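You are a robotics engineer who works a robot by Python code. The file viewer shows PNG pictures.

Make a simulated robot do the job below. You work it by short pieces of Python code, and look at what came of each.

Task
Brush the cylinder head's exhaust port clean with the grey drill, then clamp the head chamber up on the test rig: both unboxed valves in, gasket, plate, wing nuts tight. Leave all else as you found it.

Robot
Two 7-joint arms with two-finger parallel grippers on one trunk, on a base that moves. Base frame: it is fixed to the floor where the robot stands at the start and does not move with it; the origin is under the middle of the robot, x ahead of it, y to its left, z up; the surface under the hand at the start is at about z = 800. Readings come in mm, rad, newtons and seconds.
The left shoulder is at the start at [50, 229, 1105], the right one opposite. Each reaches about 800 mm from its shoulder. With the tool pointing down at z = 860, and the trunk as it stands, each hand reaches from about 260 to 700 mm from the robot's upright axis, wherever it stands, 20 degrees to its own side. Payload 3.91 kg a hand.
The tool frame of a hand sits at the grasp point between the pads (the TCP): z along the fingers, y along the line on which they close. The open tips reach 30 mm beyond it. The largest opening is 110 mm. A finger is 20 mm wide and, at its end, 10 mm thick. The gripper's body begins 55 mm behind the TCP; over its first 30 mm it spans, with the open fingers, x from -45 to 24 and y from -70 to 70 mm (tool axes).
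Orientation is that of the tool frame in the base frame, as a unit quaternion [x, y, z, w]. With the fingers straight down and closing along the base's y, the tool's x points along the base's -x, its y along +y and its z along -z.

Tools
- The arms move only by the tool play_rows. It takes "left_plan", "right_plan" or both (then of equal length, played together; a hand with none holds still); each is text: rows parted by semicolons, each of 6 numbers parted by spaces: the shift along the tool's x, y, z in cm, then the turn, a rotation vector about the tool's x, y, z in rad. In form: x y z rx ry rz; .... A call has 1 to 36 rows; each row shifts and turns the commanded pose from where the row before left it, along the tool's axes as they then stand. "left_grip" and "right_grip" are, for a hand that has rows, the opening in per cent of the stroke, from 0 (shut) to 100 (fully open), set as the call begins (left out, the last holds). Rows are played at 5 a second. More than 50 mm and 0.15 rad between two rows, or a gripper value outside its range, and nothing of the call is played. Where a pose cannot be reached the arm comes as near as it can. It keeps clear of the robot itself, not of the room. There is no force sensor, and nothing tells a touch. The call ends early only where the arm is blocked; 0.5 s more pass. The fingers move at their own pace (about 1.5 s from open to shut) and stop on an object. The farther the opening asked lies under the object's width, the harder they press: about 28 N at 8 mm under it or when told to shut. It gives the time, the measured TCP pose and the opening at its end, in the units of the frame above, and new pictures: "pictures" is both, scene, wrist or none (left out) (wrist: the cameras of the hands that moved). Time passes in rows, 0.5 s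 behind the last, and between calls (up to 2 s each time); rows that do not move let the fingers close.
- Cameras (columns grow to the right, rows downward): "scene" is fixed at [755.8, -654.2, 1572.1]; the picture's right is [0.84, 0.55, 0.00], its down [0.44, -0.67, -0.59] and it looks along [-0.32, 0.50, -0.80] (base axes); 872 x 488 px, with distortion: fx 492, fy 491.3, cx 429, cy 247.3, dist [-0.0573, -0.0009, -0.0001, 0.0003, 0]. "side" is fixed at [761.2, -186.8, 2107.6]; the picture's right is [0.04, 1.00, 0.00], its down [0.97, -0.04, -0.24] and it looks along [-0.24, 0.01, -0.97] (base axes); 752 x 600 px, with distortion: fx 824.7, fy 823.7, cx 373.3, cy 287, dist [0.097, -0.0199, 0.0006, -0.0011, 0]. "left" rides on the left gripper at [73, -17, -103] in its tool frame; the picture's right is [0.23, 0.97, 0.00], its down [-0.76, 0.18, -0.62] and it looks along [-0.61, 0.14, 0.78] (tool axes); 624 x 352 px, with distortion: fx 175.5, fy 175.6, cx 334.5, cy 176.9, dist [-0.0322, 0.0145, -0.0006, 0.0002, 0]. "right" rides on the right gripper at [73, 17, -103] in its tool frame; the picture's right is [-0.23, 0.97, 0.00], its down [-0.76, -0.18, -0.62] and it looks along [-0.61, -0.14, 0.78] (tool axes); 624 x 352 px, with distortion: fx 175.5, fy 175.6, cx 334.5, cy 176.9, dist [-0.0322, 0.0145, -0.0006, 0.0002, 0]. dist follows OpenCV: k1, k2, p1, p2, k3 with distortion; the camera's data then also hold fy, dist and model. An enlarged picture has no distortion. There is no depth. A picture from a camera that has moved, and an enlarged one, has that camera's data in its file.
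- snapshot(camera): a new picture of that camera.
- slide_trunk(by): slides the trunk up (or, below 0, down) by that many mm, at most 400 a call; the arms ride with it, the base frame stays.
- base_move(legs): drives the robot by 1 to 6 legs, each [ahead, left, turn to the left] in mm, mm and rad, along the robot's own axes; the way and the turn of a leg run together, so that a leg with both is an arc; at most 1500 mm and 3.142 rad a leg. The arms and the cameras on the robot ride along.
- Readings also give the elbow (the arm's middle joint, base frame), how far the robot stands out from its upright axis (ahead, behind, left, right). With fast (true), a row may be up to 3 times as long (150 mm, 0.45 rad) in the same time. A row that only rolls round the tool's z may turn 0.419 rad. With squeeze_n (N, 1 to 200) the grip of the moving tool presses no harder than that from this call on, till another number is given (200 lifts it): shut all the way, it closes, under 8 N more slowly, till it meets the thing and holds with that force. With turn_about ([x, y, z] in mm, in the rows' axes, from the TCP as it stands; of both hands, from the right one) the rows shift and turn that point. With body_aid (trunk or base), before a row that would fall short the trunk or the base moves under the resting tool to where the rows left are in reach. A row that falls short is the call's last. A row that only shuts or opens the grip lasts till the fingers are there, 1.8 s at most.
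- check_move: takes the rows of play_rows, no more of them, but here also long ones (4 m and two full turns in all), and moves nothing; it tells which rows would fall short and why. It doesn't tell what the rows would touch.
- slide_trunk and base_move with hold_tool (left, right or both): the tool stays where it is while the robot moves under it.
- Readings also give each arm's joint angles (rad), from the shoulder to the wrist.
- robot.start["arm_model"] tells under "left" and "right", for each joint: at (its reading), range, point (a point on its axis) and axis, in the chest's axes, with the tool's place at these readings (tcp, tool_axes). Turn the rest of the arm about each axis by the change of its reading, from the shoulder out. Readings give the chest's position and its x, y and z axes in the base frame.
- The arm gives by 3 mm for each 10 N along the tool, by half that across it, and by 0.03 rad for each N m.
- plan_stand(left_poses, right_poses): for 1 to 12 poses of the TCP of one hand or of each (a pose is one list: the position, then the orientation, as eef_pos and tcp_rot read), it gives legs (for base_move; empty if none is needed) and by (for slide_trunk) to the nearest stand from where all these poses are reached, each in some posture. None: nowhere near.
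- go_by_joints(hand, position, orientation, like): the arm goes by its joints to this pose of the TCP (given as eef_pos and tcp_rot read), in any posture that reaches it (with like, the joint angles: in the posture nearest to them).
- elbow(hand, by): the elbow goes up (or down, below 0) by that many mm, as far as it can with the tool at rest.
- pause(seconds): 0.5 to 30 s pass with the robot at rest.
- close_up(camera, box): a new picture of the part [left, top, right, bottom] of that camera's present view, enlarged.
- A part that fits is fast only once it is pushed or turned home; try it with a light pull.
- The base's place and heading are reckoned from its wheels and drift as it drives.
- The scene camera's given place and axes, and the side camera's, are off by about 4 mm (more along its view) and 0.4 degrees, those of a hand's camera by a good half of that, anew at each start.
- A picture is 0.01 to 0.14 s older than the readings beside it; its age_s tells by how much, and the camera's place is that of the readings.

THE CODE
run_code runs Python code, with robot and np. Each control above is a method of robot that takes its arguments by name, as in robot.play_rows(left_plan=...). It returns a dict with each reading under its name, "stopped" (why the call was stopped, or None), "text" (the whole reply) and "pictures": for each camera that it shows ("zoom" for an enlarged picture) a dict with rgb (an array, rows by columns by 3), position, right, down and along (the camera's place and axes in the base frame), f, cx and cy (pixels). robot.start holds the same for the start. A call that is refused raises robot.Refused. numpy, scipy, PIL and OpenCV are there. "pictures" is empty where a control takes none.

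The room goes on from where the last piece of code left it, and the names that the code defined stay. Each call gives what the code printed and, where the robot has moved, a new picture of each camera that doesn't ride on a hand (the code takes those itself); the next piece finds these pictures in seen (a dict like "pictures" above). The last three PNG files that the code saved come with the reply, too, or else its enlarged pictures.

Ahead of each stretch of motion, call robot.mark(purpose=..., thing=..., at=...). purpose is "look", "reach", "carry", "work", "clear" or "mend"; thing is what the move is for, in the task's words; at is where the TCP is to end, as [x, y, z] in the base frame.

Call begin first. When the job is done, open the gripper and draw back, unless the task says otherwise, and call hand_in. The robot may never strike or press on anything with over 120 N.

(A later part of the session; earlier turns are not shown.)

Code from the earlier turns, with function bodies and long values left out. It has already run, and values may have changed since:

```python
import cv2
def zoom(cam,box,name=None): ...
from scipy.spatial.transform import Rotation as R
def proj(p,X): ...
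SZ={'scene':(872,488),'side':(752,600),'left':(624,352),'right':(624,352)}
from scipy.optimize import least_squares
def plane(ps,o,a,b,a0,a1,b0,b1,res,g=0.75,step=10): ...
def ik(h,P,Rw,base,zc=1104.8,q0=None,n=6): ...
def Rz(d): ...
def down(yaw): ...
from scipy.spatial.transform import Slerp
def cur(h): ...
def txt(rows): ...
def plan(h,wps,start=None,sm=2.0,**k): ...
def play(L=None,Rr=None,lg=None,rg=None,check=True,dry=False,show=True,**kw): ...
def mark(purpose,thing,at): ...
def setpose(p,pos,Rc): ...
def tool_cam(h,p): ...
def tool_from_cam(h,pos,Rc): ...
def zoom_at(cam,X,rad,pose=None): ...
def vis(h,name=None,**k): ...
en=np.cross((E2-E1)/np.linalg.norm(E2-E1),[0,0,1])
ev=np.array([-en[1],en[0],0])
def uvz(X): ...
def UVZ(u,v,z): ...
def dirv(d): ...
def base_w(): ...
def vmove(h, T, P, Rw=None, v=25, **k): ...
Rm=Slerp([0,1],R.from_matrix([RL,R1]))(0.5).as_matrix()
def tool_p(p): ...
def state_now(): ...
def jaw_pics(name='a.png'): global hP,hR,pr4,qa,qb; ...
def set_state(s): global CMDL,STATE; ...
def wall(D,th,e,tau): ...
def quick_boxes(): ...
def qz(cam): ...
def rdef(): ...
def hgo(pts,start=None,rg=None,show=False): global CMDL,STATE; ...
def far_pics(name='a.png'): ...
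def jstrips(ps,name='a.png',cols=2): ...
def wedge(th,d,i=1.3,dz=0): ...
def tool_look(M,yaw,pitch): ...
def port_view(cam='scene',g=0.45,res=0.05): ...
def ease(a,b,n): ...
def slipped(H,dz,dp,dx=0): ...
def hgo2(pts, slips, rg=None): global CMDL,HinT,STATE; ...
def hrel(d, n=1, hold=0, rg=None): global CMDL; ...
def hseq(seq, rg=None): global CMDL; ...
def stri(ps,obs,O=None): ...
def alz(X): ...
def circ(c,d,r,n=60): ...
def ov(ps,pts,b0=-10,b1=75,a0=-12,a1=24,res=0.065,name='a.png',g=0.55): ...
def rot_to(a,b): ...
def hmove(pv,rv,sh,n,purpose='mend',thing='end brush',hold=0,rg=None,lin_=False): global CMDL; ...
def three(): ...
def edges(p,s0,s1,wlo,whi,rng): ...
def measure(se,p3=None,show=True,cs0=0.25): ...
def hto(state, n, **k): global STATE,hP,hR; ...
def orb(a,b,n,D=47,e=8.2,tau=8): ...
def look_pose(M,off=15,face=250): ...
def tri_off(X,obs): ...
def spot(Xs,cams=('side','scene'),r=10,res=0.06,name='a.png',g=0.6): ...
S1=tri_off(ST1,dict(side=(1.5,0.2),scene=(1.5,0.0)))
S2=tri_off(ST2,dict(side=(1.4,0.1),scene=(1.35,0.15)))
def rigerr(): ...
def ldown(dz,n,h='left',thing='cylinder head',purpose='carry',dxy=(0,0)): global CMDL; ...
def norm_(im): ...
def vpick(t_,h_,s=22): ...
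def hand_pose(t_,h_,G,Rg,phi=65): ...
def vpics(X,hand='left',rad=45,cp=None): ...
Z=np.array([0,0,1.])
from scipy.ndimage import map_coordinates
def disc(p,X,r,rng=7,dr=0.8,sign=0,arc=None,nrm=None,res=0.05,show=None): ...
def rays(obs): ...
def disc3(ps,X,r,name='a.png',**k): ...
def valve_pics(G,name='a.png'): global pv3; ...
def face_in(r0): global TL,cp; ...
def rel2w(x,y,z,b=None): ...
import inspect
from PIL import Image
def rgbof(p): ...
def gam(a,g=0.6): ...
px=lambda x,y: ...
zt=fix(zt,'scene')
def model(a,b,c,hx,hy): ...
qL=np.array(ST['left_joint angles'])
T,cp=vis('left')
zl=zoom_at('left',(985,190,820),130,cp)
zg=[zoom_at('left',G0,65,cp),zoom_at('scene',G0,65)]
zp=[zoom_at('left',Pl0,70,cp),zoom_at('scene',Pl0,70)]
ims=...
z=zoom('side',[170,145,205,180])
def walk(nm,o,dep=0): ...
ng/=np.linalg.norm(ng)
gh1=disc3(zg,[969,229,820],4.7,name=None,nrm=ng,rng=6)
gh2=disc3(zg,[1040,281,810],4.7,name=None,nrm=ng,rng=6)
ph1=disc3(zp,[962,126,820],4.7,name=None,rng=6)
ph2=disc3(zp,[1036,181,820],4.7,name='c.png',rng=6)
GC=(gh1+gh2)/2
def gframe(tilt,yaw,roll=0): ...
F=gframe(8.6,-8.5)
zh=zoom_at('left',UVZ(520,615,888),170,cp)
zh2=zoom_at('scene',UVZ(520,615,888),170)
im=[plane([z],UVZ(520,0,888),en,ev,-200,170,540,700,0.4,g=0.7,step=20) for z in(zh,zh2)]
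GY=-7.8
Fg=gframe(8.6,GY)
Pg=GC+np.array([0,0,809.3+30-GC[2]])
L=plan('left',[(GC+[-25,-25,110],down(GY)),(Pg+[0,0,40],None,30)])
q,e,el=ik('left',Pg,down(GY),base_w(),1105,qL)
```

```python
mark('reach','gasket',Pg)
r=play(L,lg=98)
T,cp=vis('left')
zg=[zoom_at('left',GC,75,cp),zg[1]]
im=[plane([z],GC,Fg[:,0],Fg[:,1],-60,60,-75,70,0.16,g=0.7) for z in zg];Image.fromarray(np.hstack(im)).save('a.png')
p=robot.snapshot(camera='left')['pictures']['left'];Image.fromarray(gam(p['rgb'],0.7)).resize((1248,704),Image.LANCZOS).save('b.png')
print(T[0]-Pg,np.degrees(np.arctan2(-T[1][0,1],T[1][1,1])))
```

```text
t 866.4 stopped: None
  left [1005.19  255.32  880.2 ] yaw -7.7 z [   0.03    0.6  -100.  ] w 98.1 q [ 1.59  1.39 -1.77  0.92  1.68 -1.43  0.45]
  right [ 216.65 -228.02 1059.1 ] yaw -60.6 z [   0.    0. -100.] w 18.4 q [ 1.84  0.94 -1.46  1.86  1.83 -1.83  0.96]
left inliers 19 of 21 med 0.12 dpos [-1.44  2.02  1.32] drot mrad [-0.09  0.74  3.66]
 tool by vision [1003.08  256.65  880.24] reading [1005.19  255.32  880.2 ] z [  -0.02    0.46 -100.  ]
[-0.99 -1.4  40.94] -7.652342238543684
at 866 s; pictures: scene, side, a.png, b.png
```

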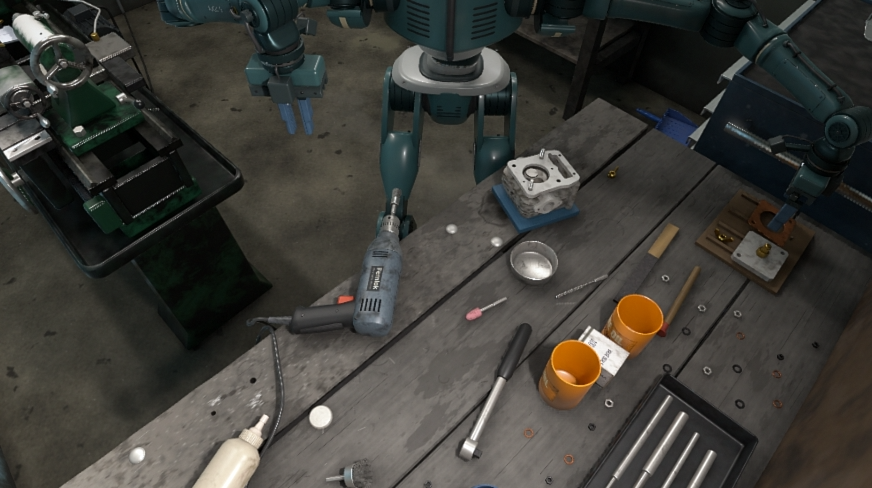

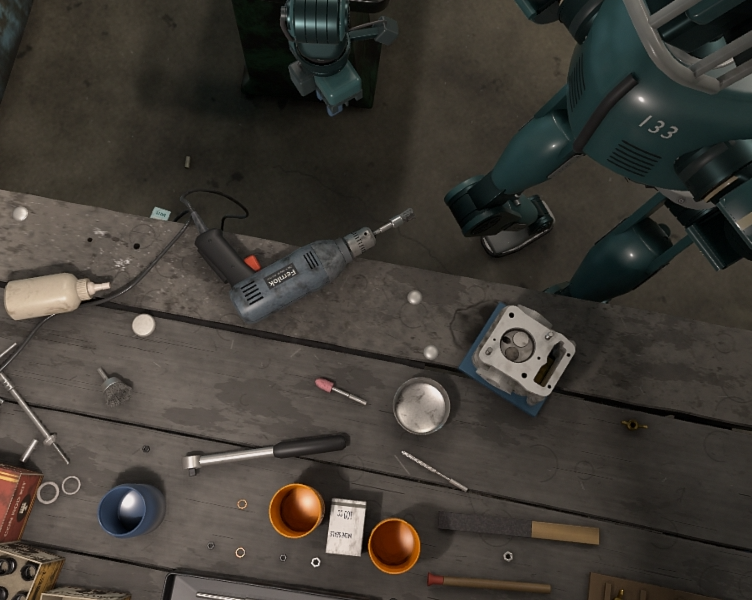

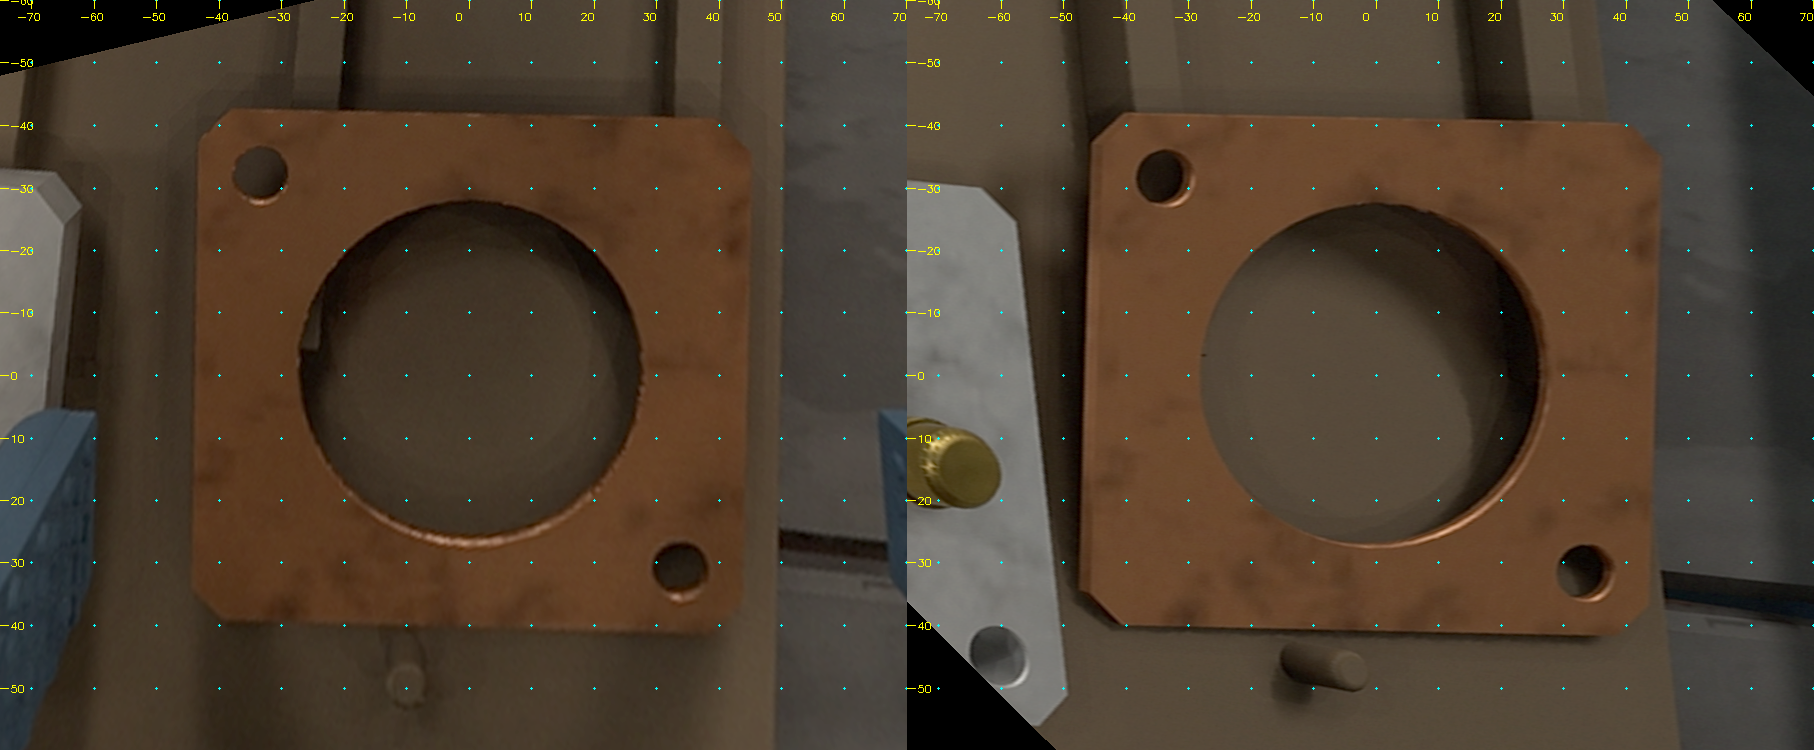

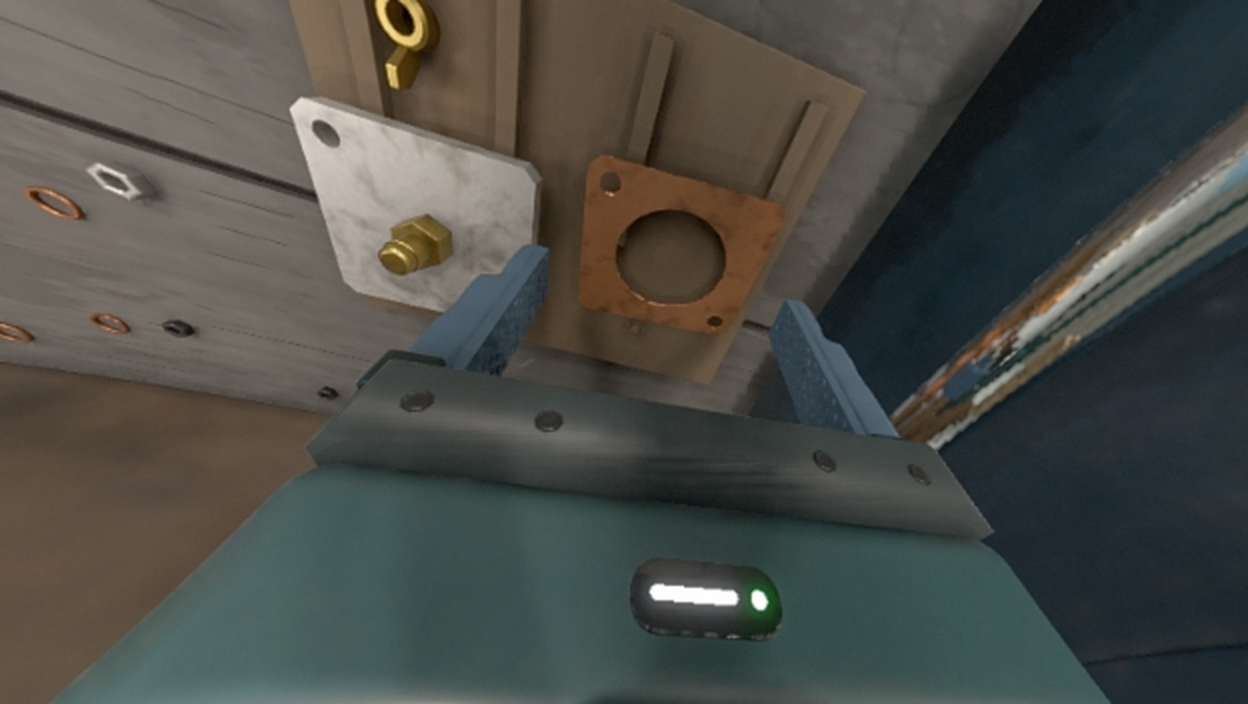

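```python
GY=-9.1;Pg2=Pg+Fg[:,0]*-0.5+Fg[:,1]*0.3;Pg2[2]=839.5
L=vmove('left',T,Pg2,down(GY),v=14)
r=play(L,show=False);print(cur('left')[0])
T,cp=vis('left');print(T[0]-Pg2)
z1=zoom_at('left',GC,75,cp);z2=zoom_at('scene',GC,65)
Image.fromarray(np.vstack([cv2.resize(gam(z['rgb'],0.7),(1248,700),interpolation=cv2.INTER_CUBIC) for z in(z1,z2)])).save('a.png')
```

```text
[1006.01  257.75  839.7 ]
left inliers 13 of 15 med 0.15 dpos [0.88 2.05 1.21] drot mrad [-3.19  4.   -1.52]
 tool by vision [1004.76  259.64  840.08] reading [1006.01  257.75  839.7 ] z [  -0.43   -0.29 -100.  ]
[1.13 1.23 0.58]
at 868 s; pictures: scene, side, a.png
```

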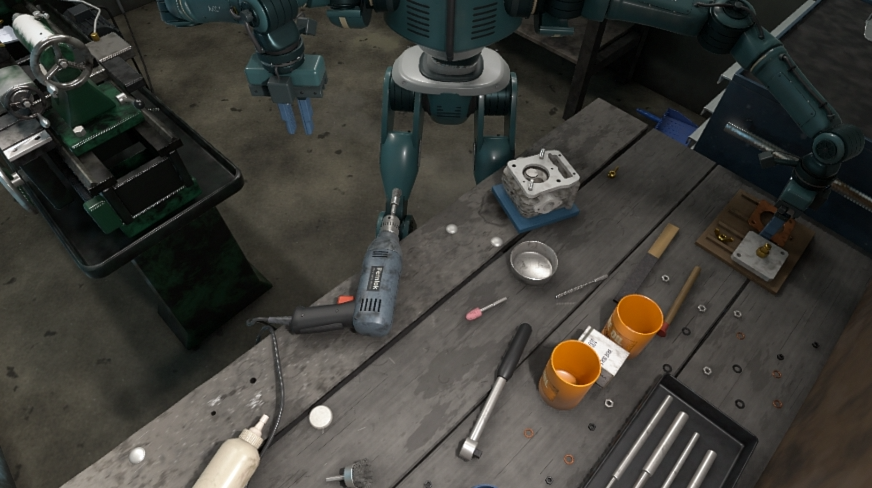

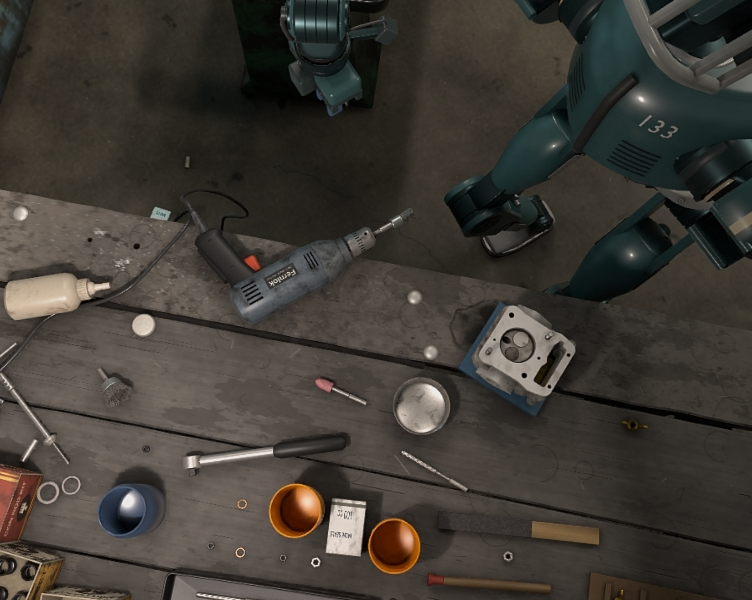

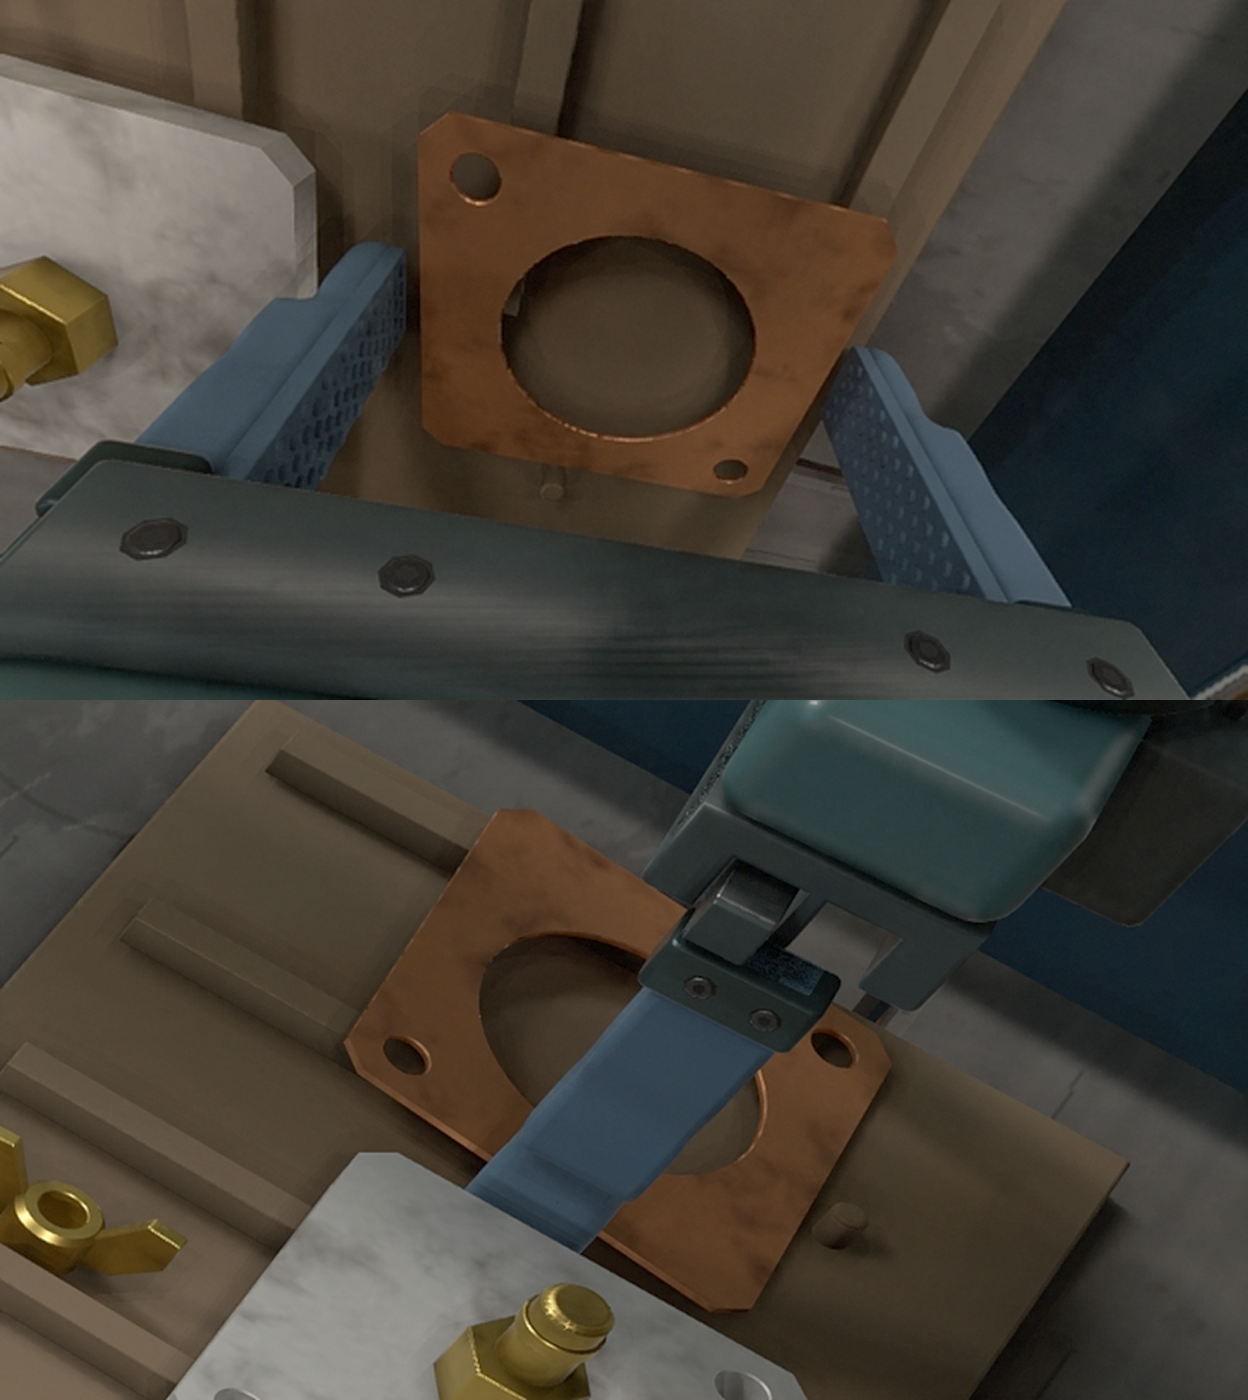

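```python
r=play([np.zeros(6)],lg=0,check=False,show=False,squeeze_n=18);print(r['left_gripper_width'],cur('left')[0])
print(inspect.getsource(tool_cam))
def tzoom(X,rad,h='left'):
    # enlarged picture with the camera placed in the tool frame
    p=robot.snapshot(camera=h)['pictures'][h];q=tool_cam(h,p);X=np.array(X,float)
    uv=proj(q,[X+rad*np.array(d) for d in(q['right'],-q['right'],q['down'],-q['down'])]);W,Hh=SZ[h]
    bx=[int(max(0,uv[:,0].min())),int(max(0,uv[:,1].min())),int(min(W,uv[:,0].max()+1)),int(min(Hh,uv[:,1].max()+1))]
    z=zoom(h,bx);return z,q
z,q=tzoom([0,0,24],60);Image.fromarray(cv2.resize(gam(z['rgb'],0.7),(1248,700),interpolation=cv2.INTER_CUBIC)).save('a.png');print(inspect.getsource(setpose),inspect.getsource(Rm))
print(z['along'],robot.snapshot(camera='left')['pictures']['left']['along'],z['cx'],z['cy'],z['f'])
```

```text
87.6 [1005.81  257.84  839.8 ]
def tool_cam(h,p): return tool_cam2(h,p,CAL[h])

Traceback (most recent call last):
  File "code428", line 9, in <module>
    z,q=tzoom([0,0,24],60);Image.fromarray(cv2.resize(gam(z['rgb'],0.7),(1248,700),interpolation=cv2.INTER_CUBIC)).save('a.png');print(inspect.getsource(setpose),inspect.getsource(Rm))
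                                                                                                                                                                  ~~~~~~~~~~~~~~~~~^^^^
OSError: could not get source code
at 869 s; pictures: scene, side, a.png
```

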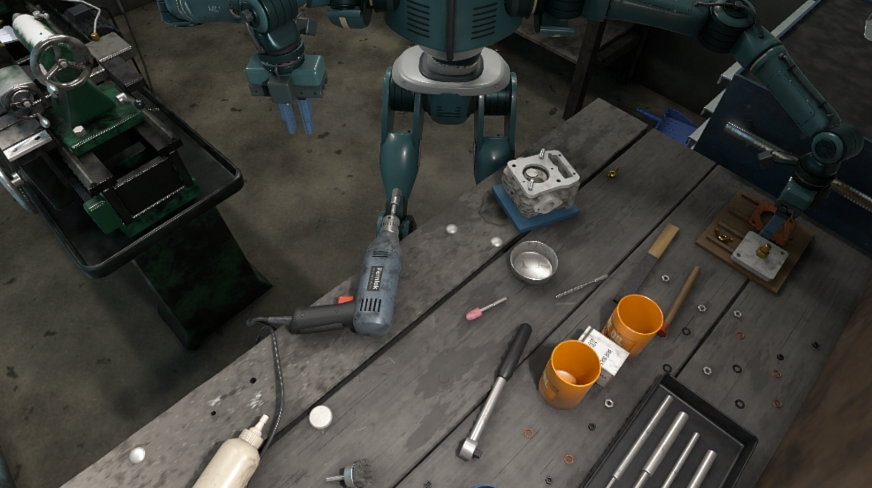

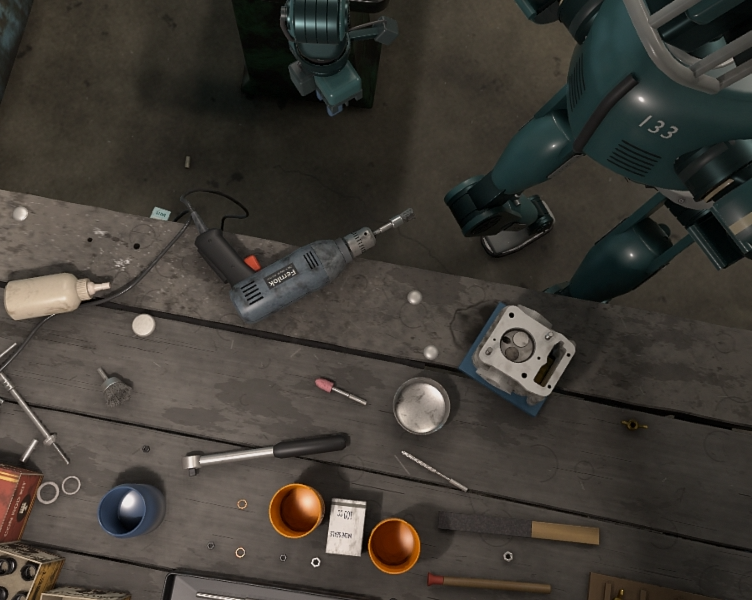

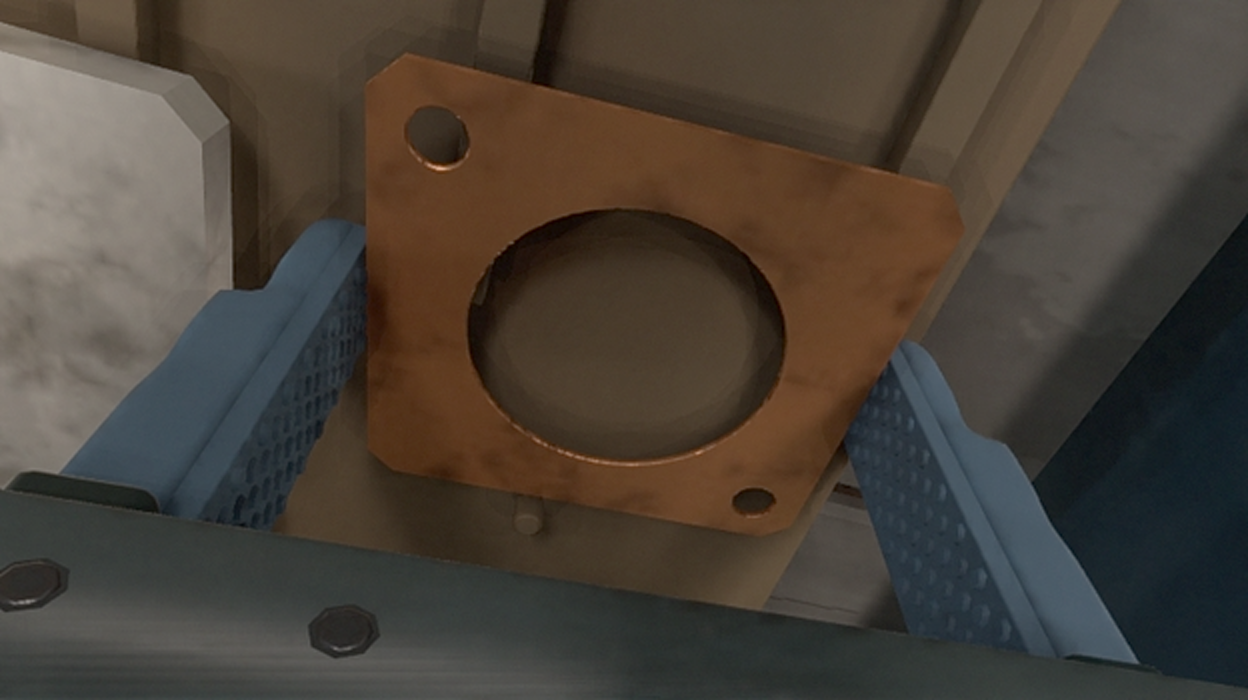

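```python
def tzoom(X,rad,h='left'):
    p=robot.snapshot(camera=h)['pictures'][h];q=tool_cam(h,p);X=np.array(X,float)
    uv=proj(q,[X+rad*np.array(d) for d in(q['right'],-q['right'],q['down'],-q['down'])]);W,Hh=SZ[h]
    bx=[int(max(0,uv[:,0].min())),int(max(0,uv[:,1].min())),int(min(W,uv[:,0].max()+1)),int(min(Hh,uv[:,1].max()+1))]
    return setpose(zoom(h,bx),q['position'],Rm(q))
def flat_model(a=44,b=41,rh=4.5,rb=27.0,skip=13):
    P=[];N=[];K=[]
    for s in(1,-1):
        for t in np.linspace(-b+7,b-7,20):
            if abs(t)>skip: P.append((s*a,t));N.append((s,0));K.append(0)
        for t in np.linspace(-a+7,a-7,22): P.append((t,s*b));N.append((0,s));K.append(1)
        for t in np.linspace(0,2*np.pi,20,endpoint=False): P.append((s*33.95+rh*np.cos(t),-s*30.95+rh*np.sin(t)));N.append((-np.cos(t),-np.sin(t)));K.append(2)
    if rb:
        for t in np.linspace(0,2*np.pi,48,endpoint=False): P.append((rb*np.cos(t),rb*np.sin(t)));N.append((-np.cos(t),-np.sin(t)));K.append(3)
    return np.c_[np.array(P),np.zeros(len(P))],np.c_[np.array(N),np.zeros(len(N))],np.array(K)
def flat_fit(ps,C,Rf,th,model,sil=True,srs=(2.5,1.2,0.6),name=None,fixtilt=False,dims=True):
    P,N,K=model;C=np.array(C,float);Rf=Rf.copy();dk=np.zeros(4)
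    gs=[cv2.GaussianBlur(gam(p['rgb'],0.6).astype(np.float32),(0,0),0.7) for p in ps]
    for sr in srs:
        obs=[]
        for p,g in zip(ps,gs):
            X=C+(P+N*dk[K][:,None])@Rf.T;Nw=N@Rf.T;visb=((p['position']-X)*Nw).sum(1)>0
            zo=np.where(visb&sil,-th,0.);X=X+zo[:,None]*Rf[:,2];ss=np.linspace(-sr,sr,41)
            uv=np.stack([proj(p,X+Nw*s) for s in ss],1)
            v=np.stack([map_coordinates(g[...,k],[uv[...,1],uv[...,0]],order=1,mode='nearest') for k in range(3)],-1)
            if sil: f=(v[...,0]-v[...,2])/(v.sum(-1)+20);gr=-np.gradient(f,axis=1)*300
            else: gr=np.linalg.norm(np.gradient(v,axis=1),axis=-1)
            gr=gr/(ss[1]-ss[0]);j=gr.argmax(1);ok=(gr.max(1)>8)&(j>0)&(j<40)
            if not sil: ok&=~(visb&(K==2))
            h,w=g.shape[:2];ok&=(uv[:,20,0]>3)&(uv[:,20,0]<w-3)&(uv[:,20,1]>3)&(uv[:,20,1]<h-3)
            Tn=np.cross(Rf[:,2],Nw);t2=proj(p,X+Tn*0.5)-proj(p,X-Tn*0.5);n2=np.c_[t2[:,1],-t2[:,0]];n2/=np.linalg.norm(n2,axis=1)[:,None]
            sc_=np.linalg.norm(X-p['position'],axis=1)/p['f']
            obs.append((p,ok,uv[np.arange(len(P)),j],n2,zo,sc_))
        def f(s):
            Rr=Rf@R.from_rotvec(s[3:6]).as_matrix();o=[]
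            for p,ok,u,n2,zo,sc_ in obs:
                X=C+s[:3]+(P+N*(dk+s[6:])[K][:,None]+zo[:,None]*Z)@Rr.T;o.append((((proj(p,X)-u)*n2).sum(1)*sc_)[ok])
            return np.r_[np.concatenate(o),(dk+s[6:])*(0.3 if dims else 30),s[3:5]*(1e4 if fixtilt else 0)]
        s=least_squares(f,np.zeros(10),loss='soft_l1',f_scale=0.08,x_scale=[1,1,1,.02,.02,.02,1,1,1,1]);C=C+s.x[:3];Rf=Rf@R.from_rotvec(s.x[3:6]).as_matrix();dk=dk+s.x[6:]
    print('flat',C.round(2),'n',Rf[:,2].round(4)*100,'x az %.2f'%np.degrees(np.arctan2(Rf[1,0],Rf[0,0])),'dk',dk.round(2),'n',[int(o[1].sum()) for o in obs],'med %.3f'%np.median(np.abs(s.fun)))
    if name:
        out=[]
        for p,ok,u,n2,zo,sc_ in obs:
            k=700/p['rgb'].shape[0];im=cv2.resize(gam(p['rgb'],0.7),None,fx=k,fy=k,interpolation=cv2.INTER_CUBIC)
            for q_,o_ in zip(proj(p,C+(P+N*dk[K][:,None]+zo[:,None]*Z)@Rf.T),ok): cv2.circle(im,tuple(((q_+.5)*k-.5).round().astype(int).tolist()),1,(0,255,0) if o_ else(255,0,0),-1)
            out.append(im)
        W=max(o.shape[1] for o in out);Image.fromarray(np.vstack([np.pad(o,((0,0),(0,W-o.shape[1]),(0,0))) for o in out])).save(name)
    return C,Rf
GM=flat_model()
Rgw=gframe(8.6,-9.1)@Rz(90)   # part frame: x along v, y along -u
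z=tzoom([0,0,24],60)
Cg_t,Rg_t=flat_fit([z],T[1].T@(GC-T[0]),T[1].T@Rgw,1.5,GM,name='a.png',dims=False)
print(T[1].T@(GC-T[0]))
T,cp=vis('left');zz=[zoom_at('left',GC,65,cp),zoom_at('scene',GC,55)]
Cw,Rw_=flat_fit(zz,GC,Rgw,1.5,GM,name='b.png');print(T[1].T@(Cw-T[0]),(T[1].T@Rw_)[:,2]*100)
```

```text
flat [-0.31 -0.03 23.  ] n [-13.87  -0.69 -99.03] x az 90.06 dk [0.   0.   0.   0.01] n [135] med 0.141
[ 0.33 -1.59 23.81]
left inliers 13 of 15 med 0.21 dpos [-0.45  2.12  0.8 ] drot mrad [-0.51  4.25  0.25]
 tool by vision [1004.    260.31  840.7 ] reading [1005.81  257.84  839.8 ] z [   0.16   -0.58 -100.  ]
flat [1004.91  259.72  815.51] n [14.35 -2.68 98.93] x az 80.96 dk [ 0.54  0.26  0.45 -0.17] n [109, 134] med 0.137
[-0.93 -0.3  25.19] [-14.84  -0.91 -98.89]
at 869 s; pictures: a.png, b.png
```

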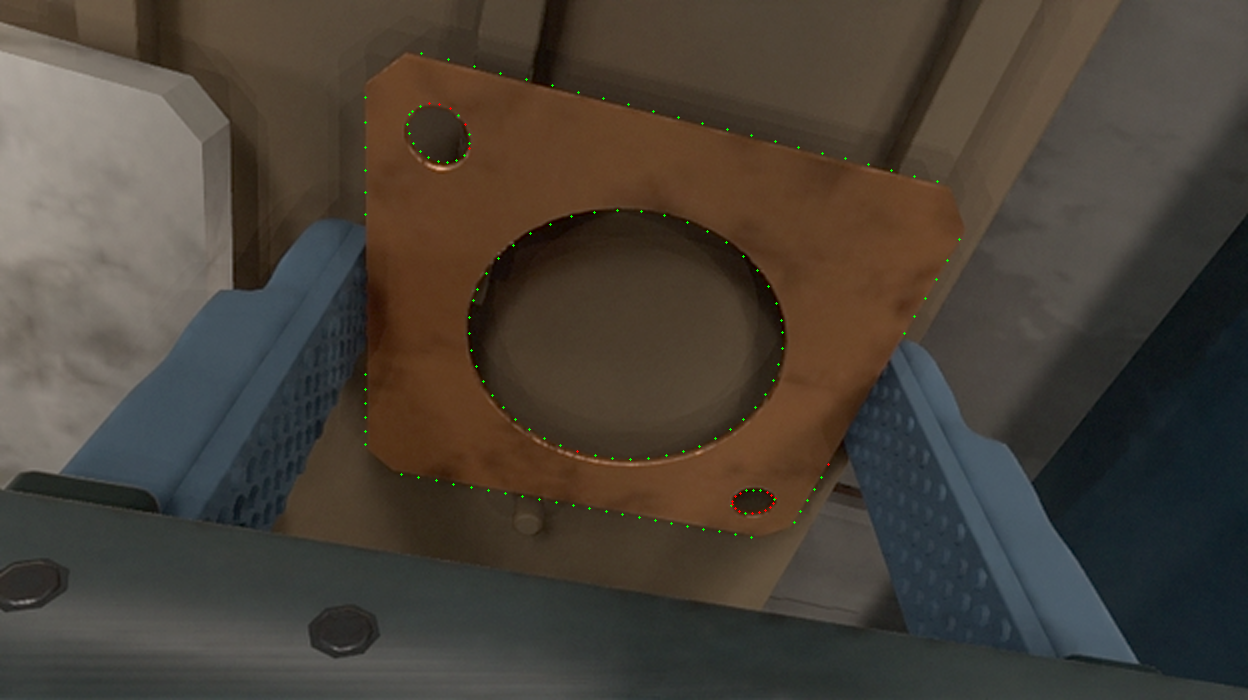

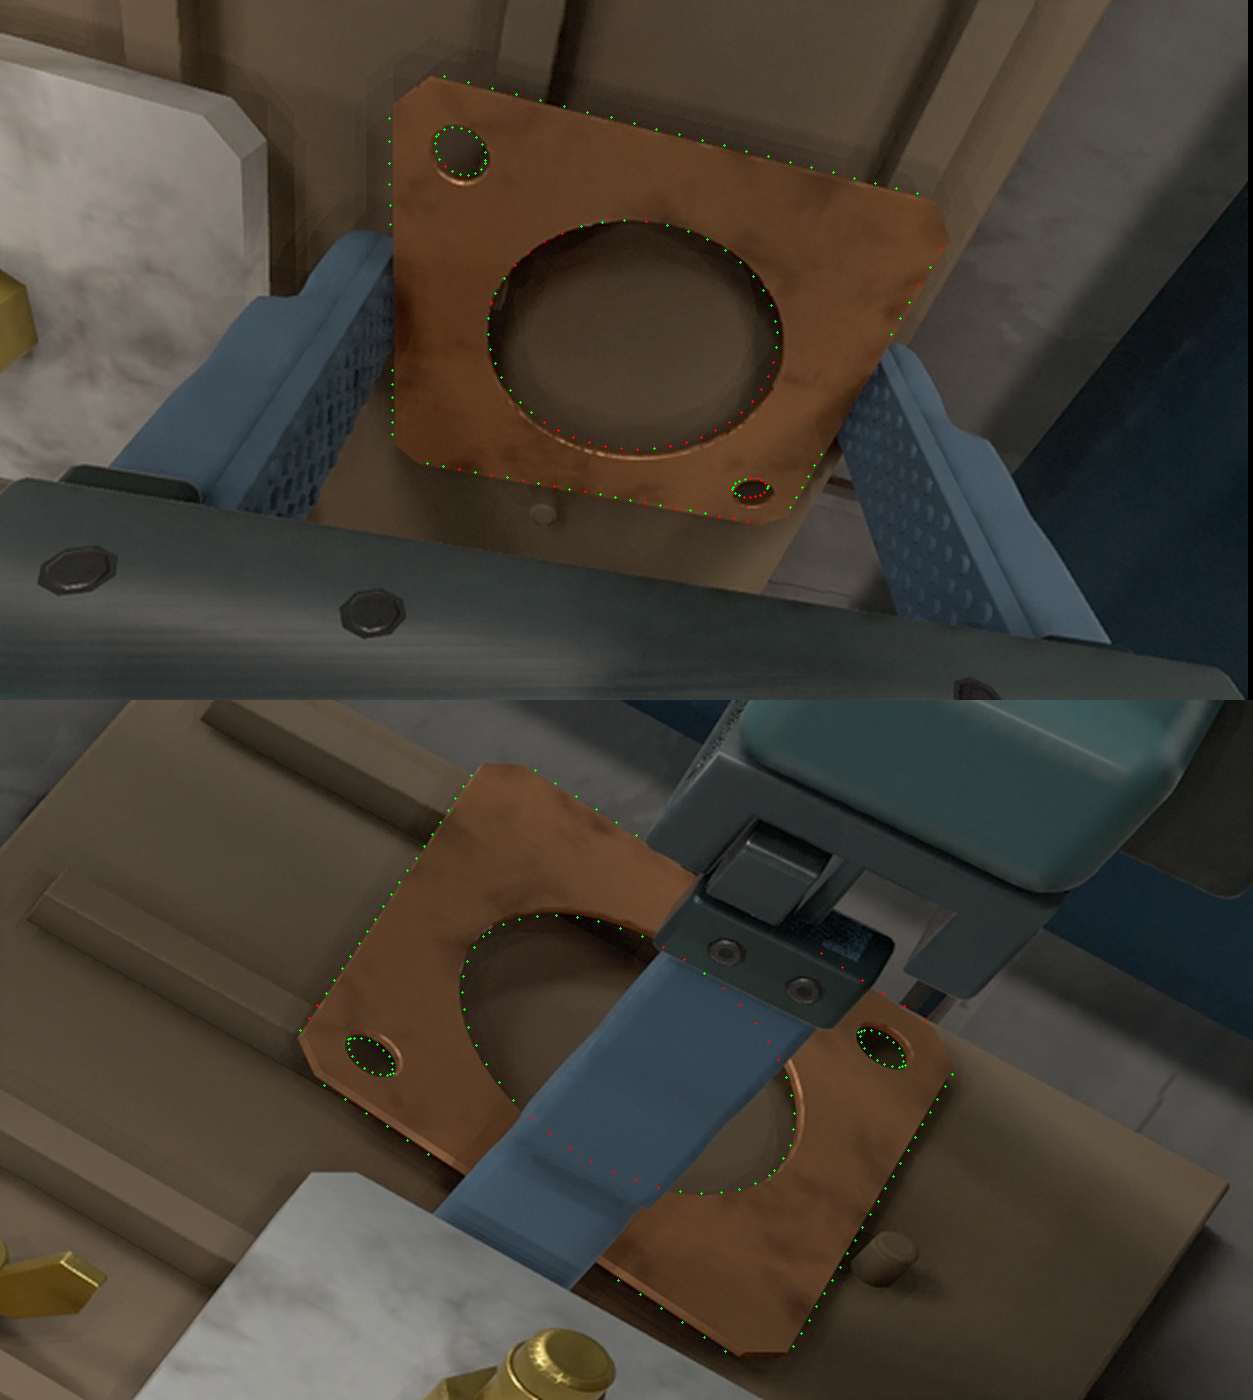

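```python
Cg_t=np.array([-0.4,-0.1,23.7]);n_t=np.array([-0.143,-0.008,-0.99]);n_t/=np.linalg.norm(n_t)
xg=Rg_t[:,0]-n_t*(Rg_t[:,0]@n_t);xg/=np.linalg.norm(xg);Rg_t=np.c_[xg,np.cross(n_t,xg),n_t]
RC=(S1+S2)/2;AZ=np.degrees(np.arctan2((S1-S2)[1],(S1-S2)[0]))+np.degrees(np.arctan2(30.95,33.95));print(RC,AZ)
def tool_for(C,Rw,Ct,Rt): Rr=Rw@Rt.T;return np.array(C)-Rr@Ct,Rr
Ph,Rh=tool_for([RC[0],RC[1],929],Rz(AZ),Cg_t,Rg_t);print(Ph,Rh[:,2])
P0,R0=cur('left')
Rmid=Slerp([0,1],R.from_matrix([R0,Rh]))(0.9).as_matrix()
L=plan('left',[(P0+[0,0,25],None,14),(P0+[-25,-5,75],None,30),(Ph+[45,22,45],Rmid,40),(Ph+[0,0,14],Rh,25),(Ph,Rh,10)])
print(len(L));mark('carry','gasket',Ph-[0,0,28])
r=play(L)
T,cp=vis('left');print(T[0]-Ph)
zz=[zoom_at('left',RC+[0,0,5],75,cp),zoom_at('scene',RC+[0,0,0],70)]
Image.fromarray(np.vstack([cv2.resize(gam(z['rgb'],0.8),(1248,700),interpolation=cv2.INTER_CUBIC) for z in zz])).save('a.png')
```

```text
[554.8   32.94 915.29] -35.54845959993974
[557.24  35.85 952.4 ] [-0.09 -0.11 -0.99]
23
t 873.6 stopped: None
  left [556.71  38.77 952.4 ] yaw -125.5 z [ -9.49 -11.42 -98.89] w 87.6 q [ 1.72  1.04 -1.62  2.27  1.68 -1.44  0.09]
  right [ 216.65 -228.02 1059.1 ] yaw -60.6 z [  -0.35    0.2  -100.  ] w 18.4 q [ 1.84  0.93 -1.46  1.86  1.83 -1.84  0.96]
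left inliers 28 of 34 med 0.11 dpos [0.81 0.03 1.26] drot mrad [ 2.96 -0.25  2.52]
 tool by vision [556.87  38.26 953.3 ] reading [556.71  38.77 952.4 ] z [ -9.39 -10.95 -98.95]
[-0.37  2.41  0.9 ]
at 874 s; pictures: scene, side, a.png
```

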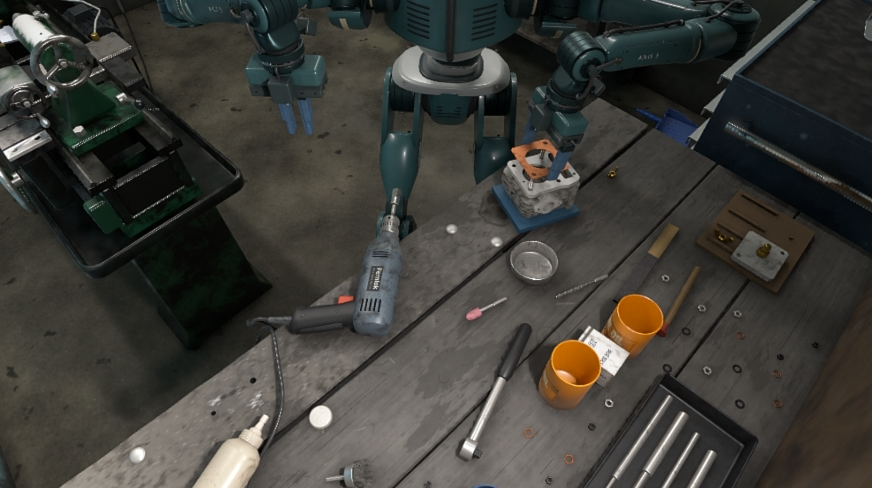

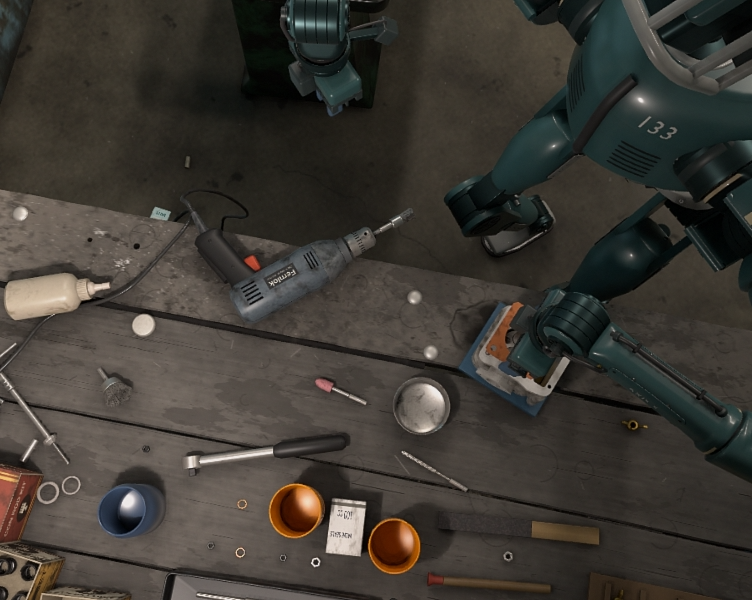

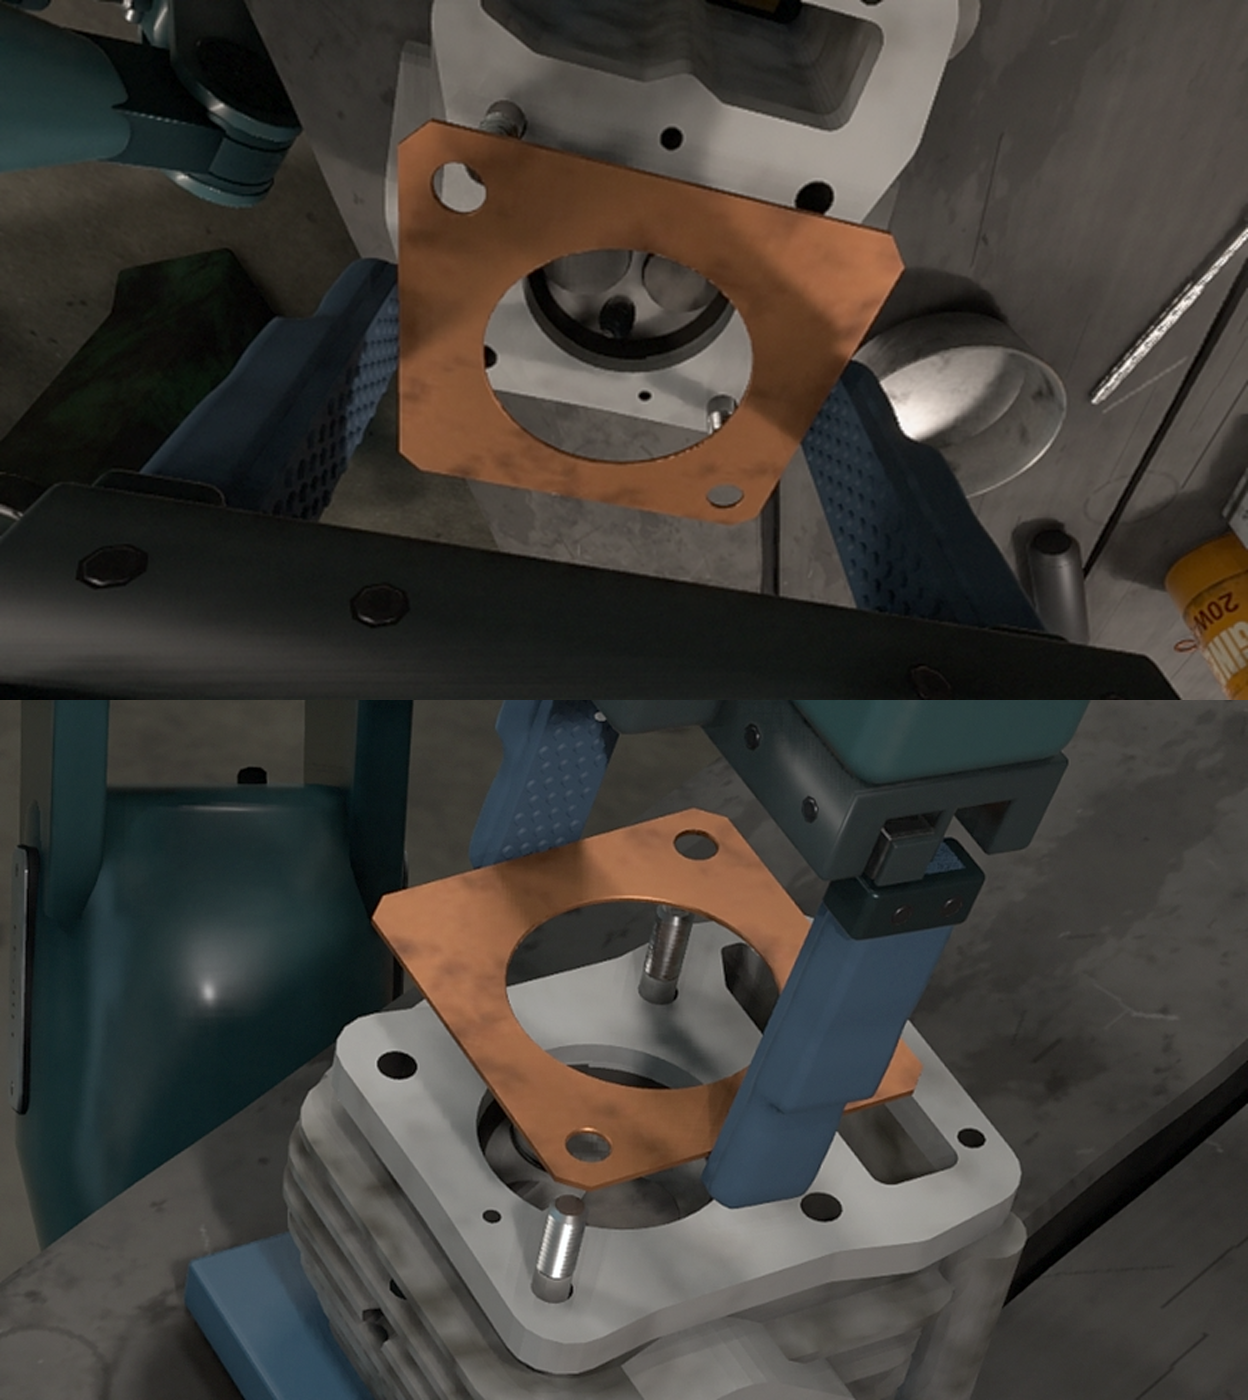

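```python
def flat_fit2(ps,C,Rf,th,model,**k): return flat_fit(ps,C,Rf,th,model,**k)
src=inspect.getsource(flat_fit).replace("if sil: f=(v[...,0]-v[...,2])/(v.sum(-1)+20);gr=-np.gradient(f,axis=1)*300","if sil: gr=np.abs(np.gradient(v[...,2]+0.5*v[...,1],axis=1))")
exec(src.replace('def flat_fit(','def flat_fitb('))
Cw0=T[0]+T[1]@Cg_t;Rw0=T[1]@Rg_t;print(Cw0,Rw0[:,2]*100)
zz=[zoom_at('left',Cw0,58,cp),zoom_at('scene',Cw0,50),zoom_at('side',Cw0,55)]
Cw,Rw_=flat_fitb(zz[:2],Cw0,Rw0,1.5,GM,name='a.png',srs=(1.5,0.8,0.5))
print('in tool',T[1].T@(Cw-T[0]),(T[1].T@Rw_)[:,2]*100)
for s,Sx in((1,S1),(-1,S2)): print('hole-stud',(Cw+Rw_@[s*33.95,-s*30.95,0]-Sx).round(2))
# studs again, from the scene camera
for Sx in(S1,S2):
    zs=zoom_at('scene',Sx,12);sh=[];c_,r_=disc(zs,Sx,3.0,rng=1.5,dr=0.4,show=sh);print('stud',(c_-Sx).round(2),r_)
Image.fromarray(gam(zz[2]['rgb'],0.8)).save('b.png')
```

```text
[554.33  35.4  929.91] [  0.47  -0.25 100.  ]
flat [554.57  35.4  930.5 ] n [ -0.56  -0.78 100.  ] x az -35.31 dk [-0.29 -0.16  0.   -0.56] n [133, 115] med 0.126
in tool [-0.35  0.09 23.1 ] [-15.31  -1.33 -98.81]
hole-stud [-0.05  2.52 14.89]
hole-stud [-0.42  2.4  15.52]
stud [0.14 0.04 0.  ] 2.9467208470296566
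stud [-0.41 -2.15  0.  ] 2.9613383296491405
at 874 s; pictures: a.png, b.png
```

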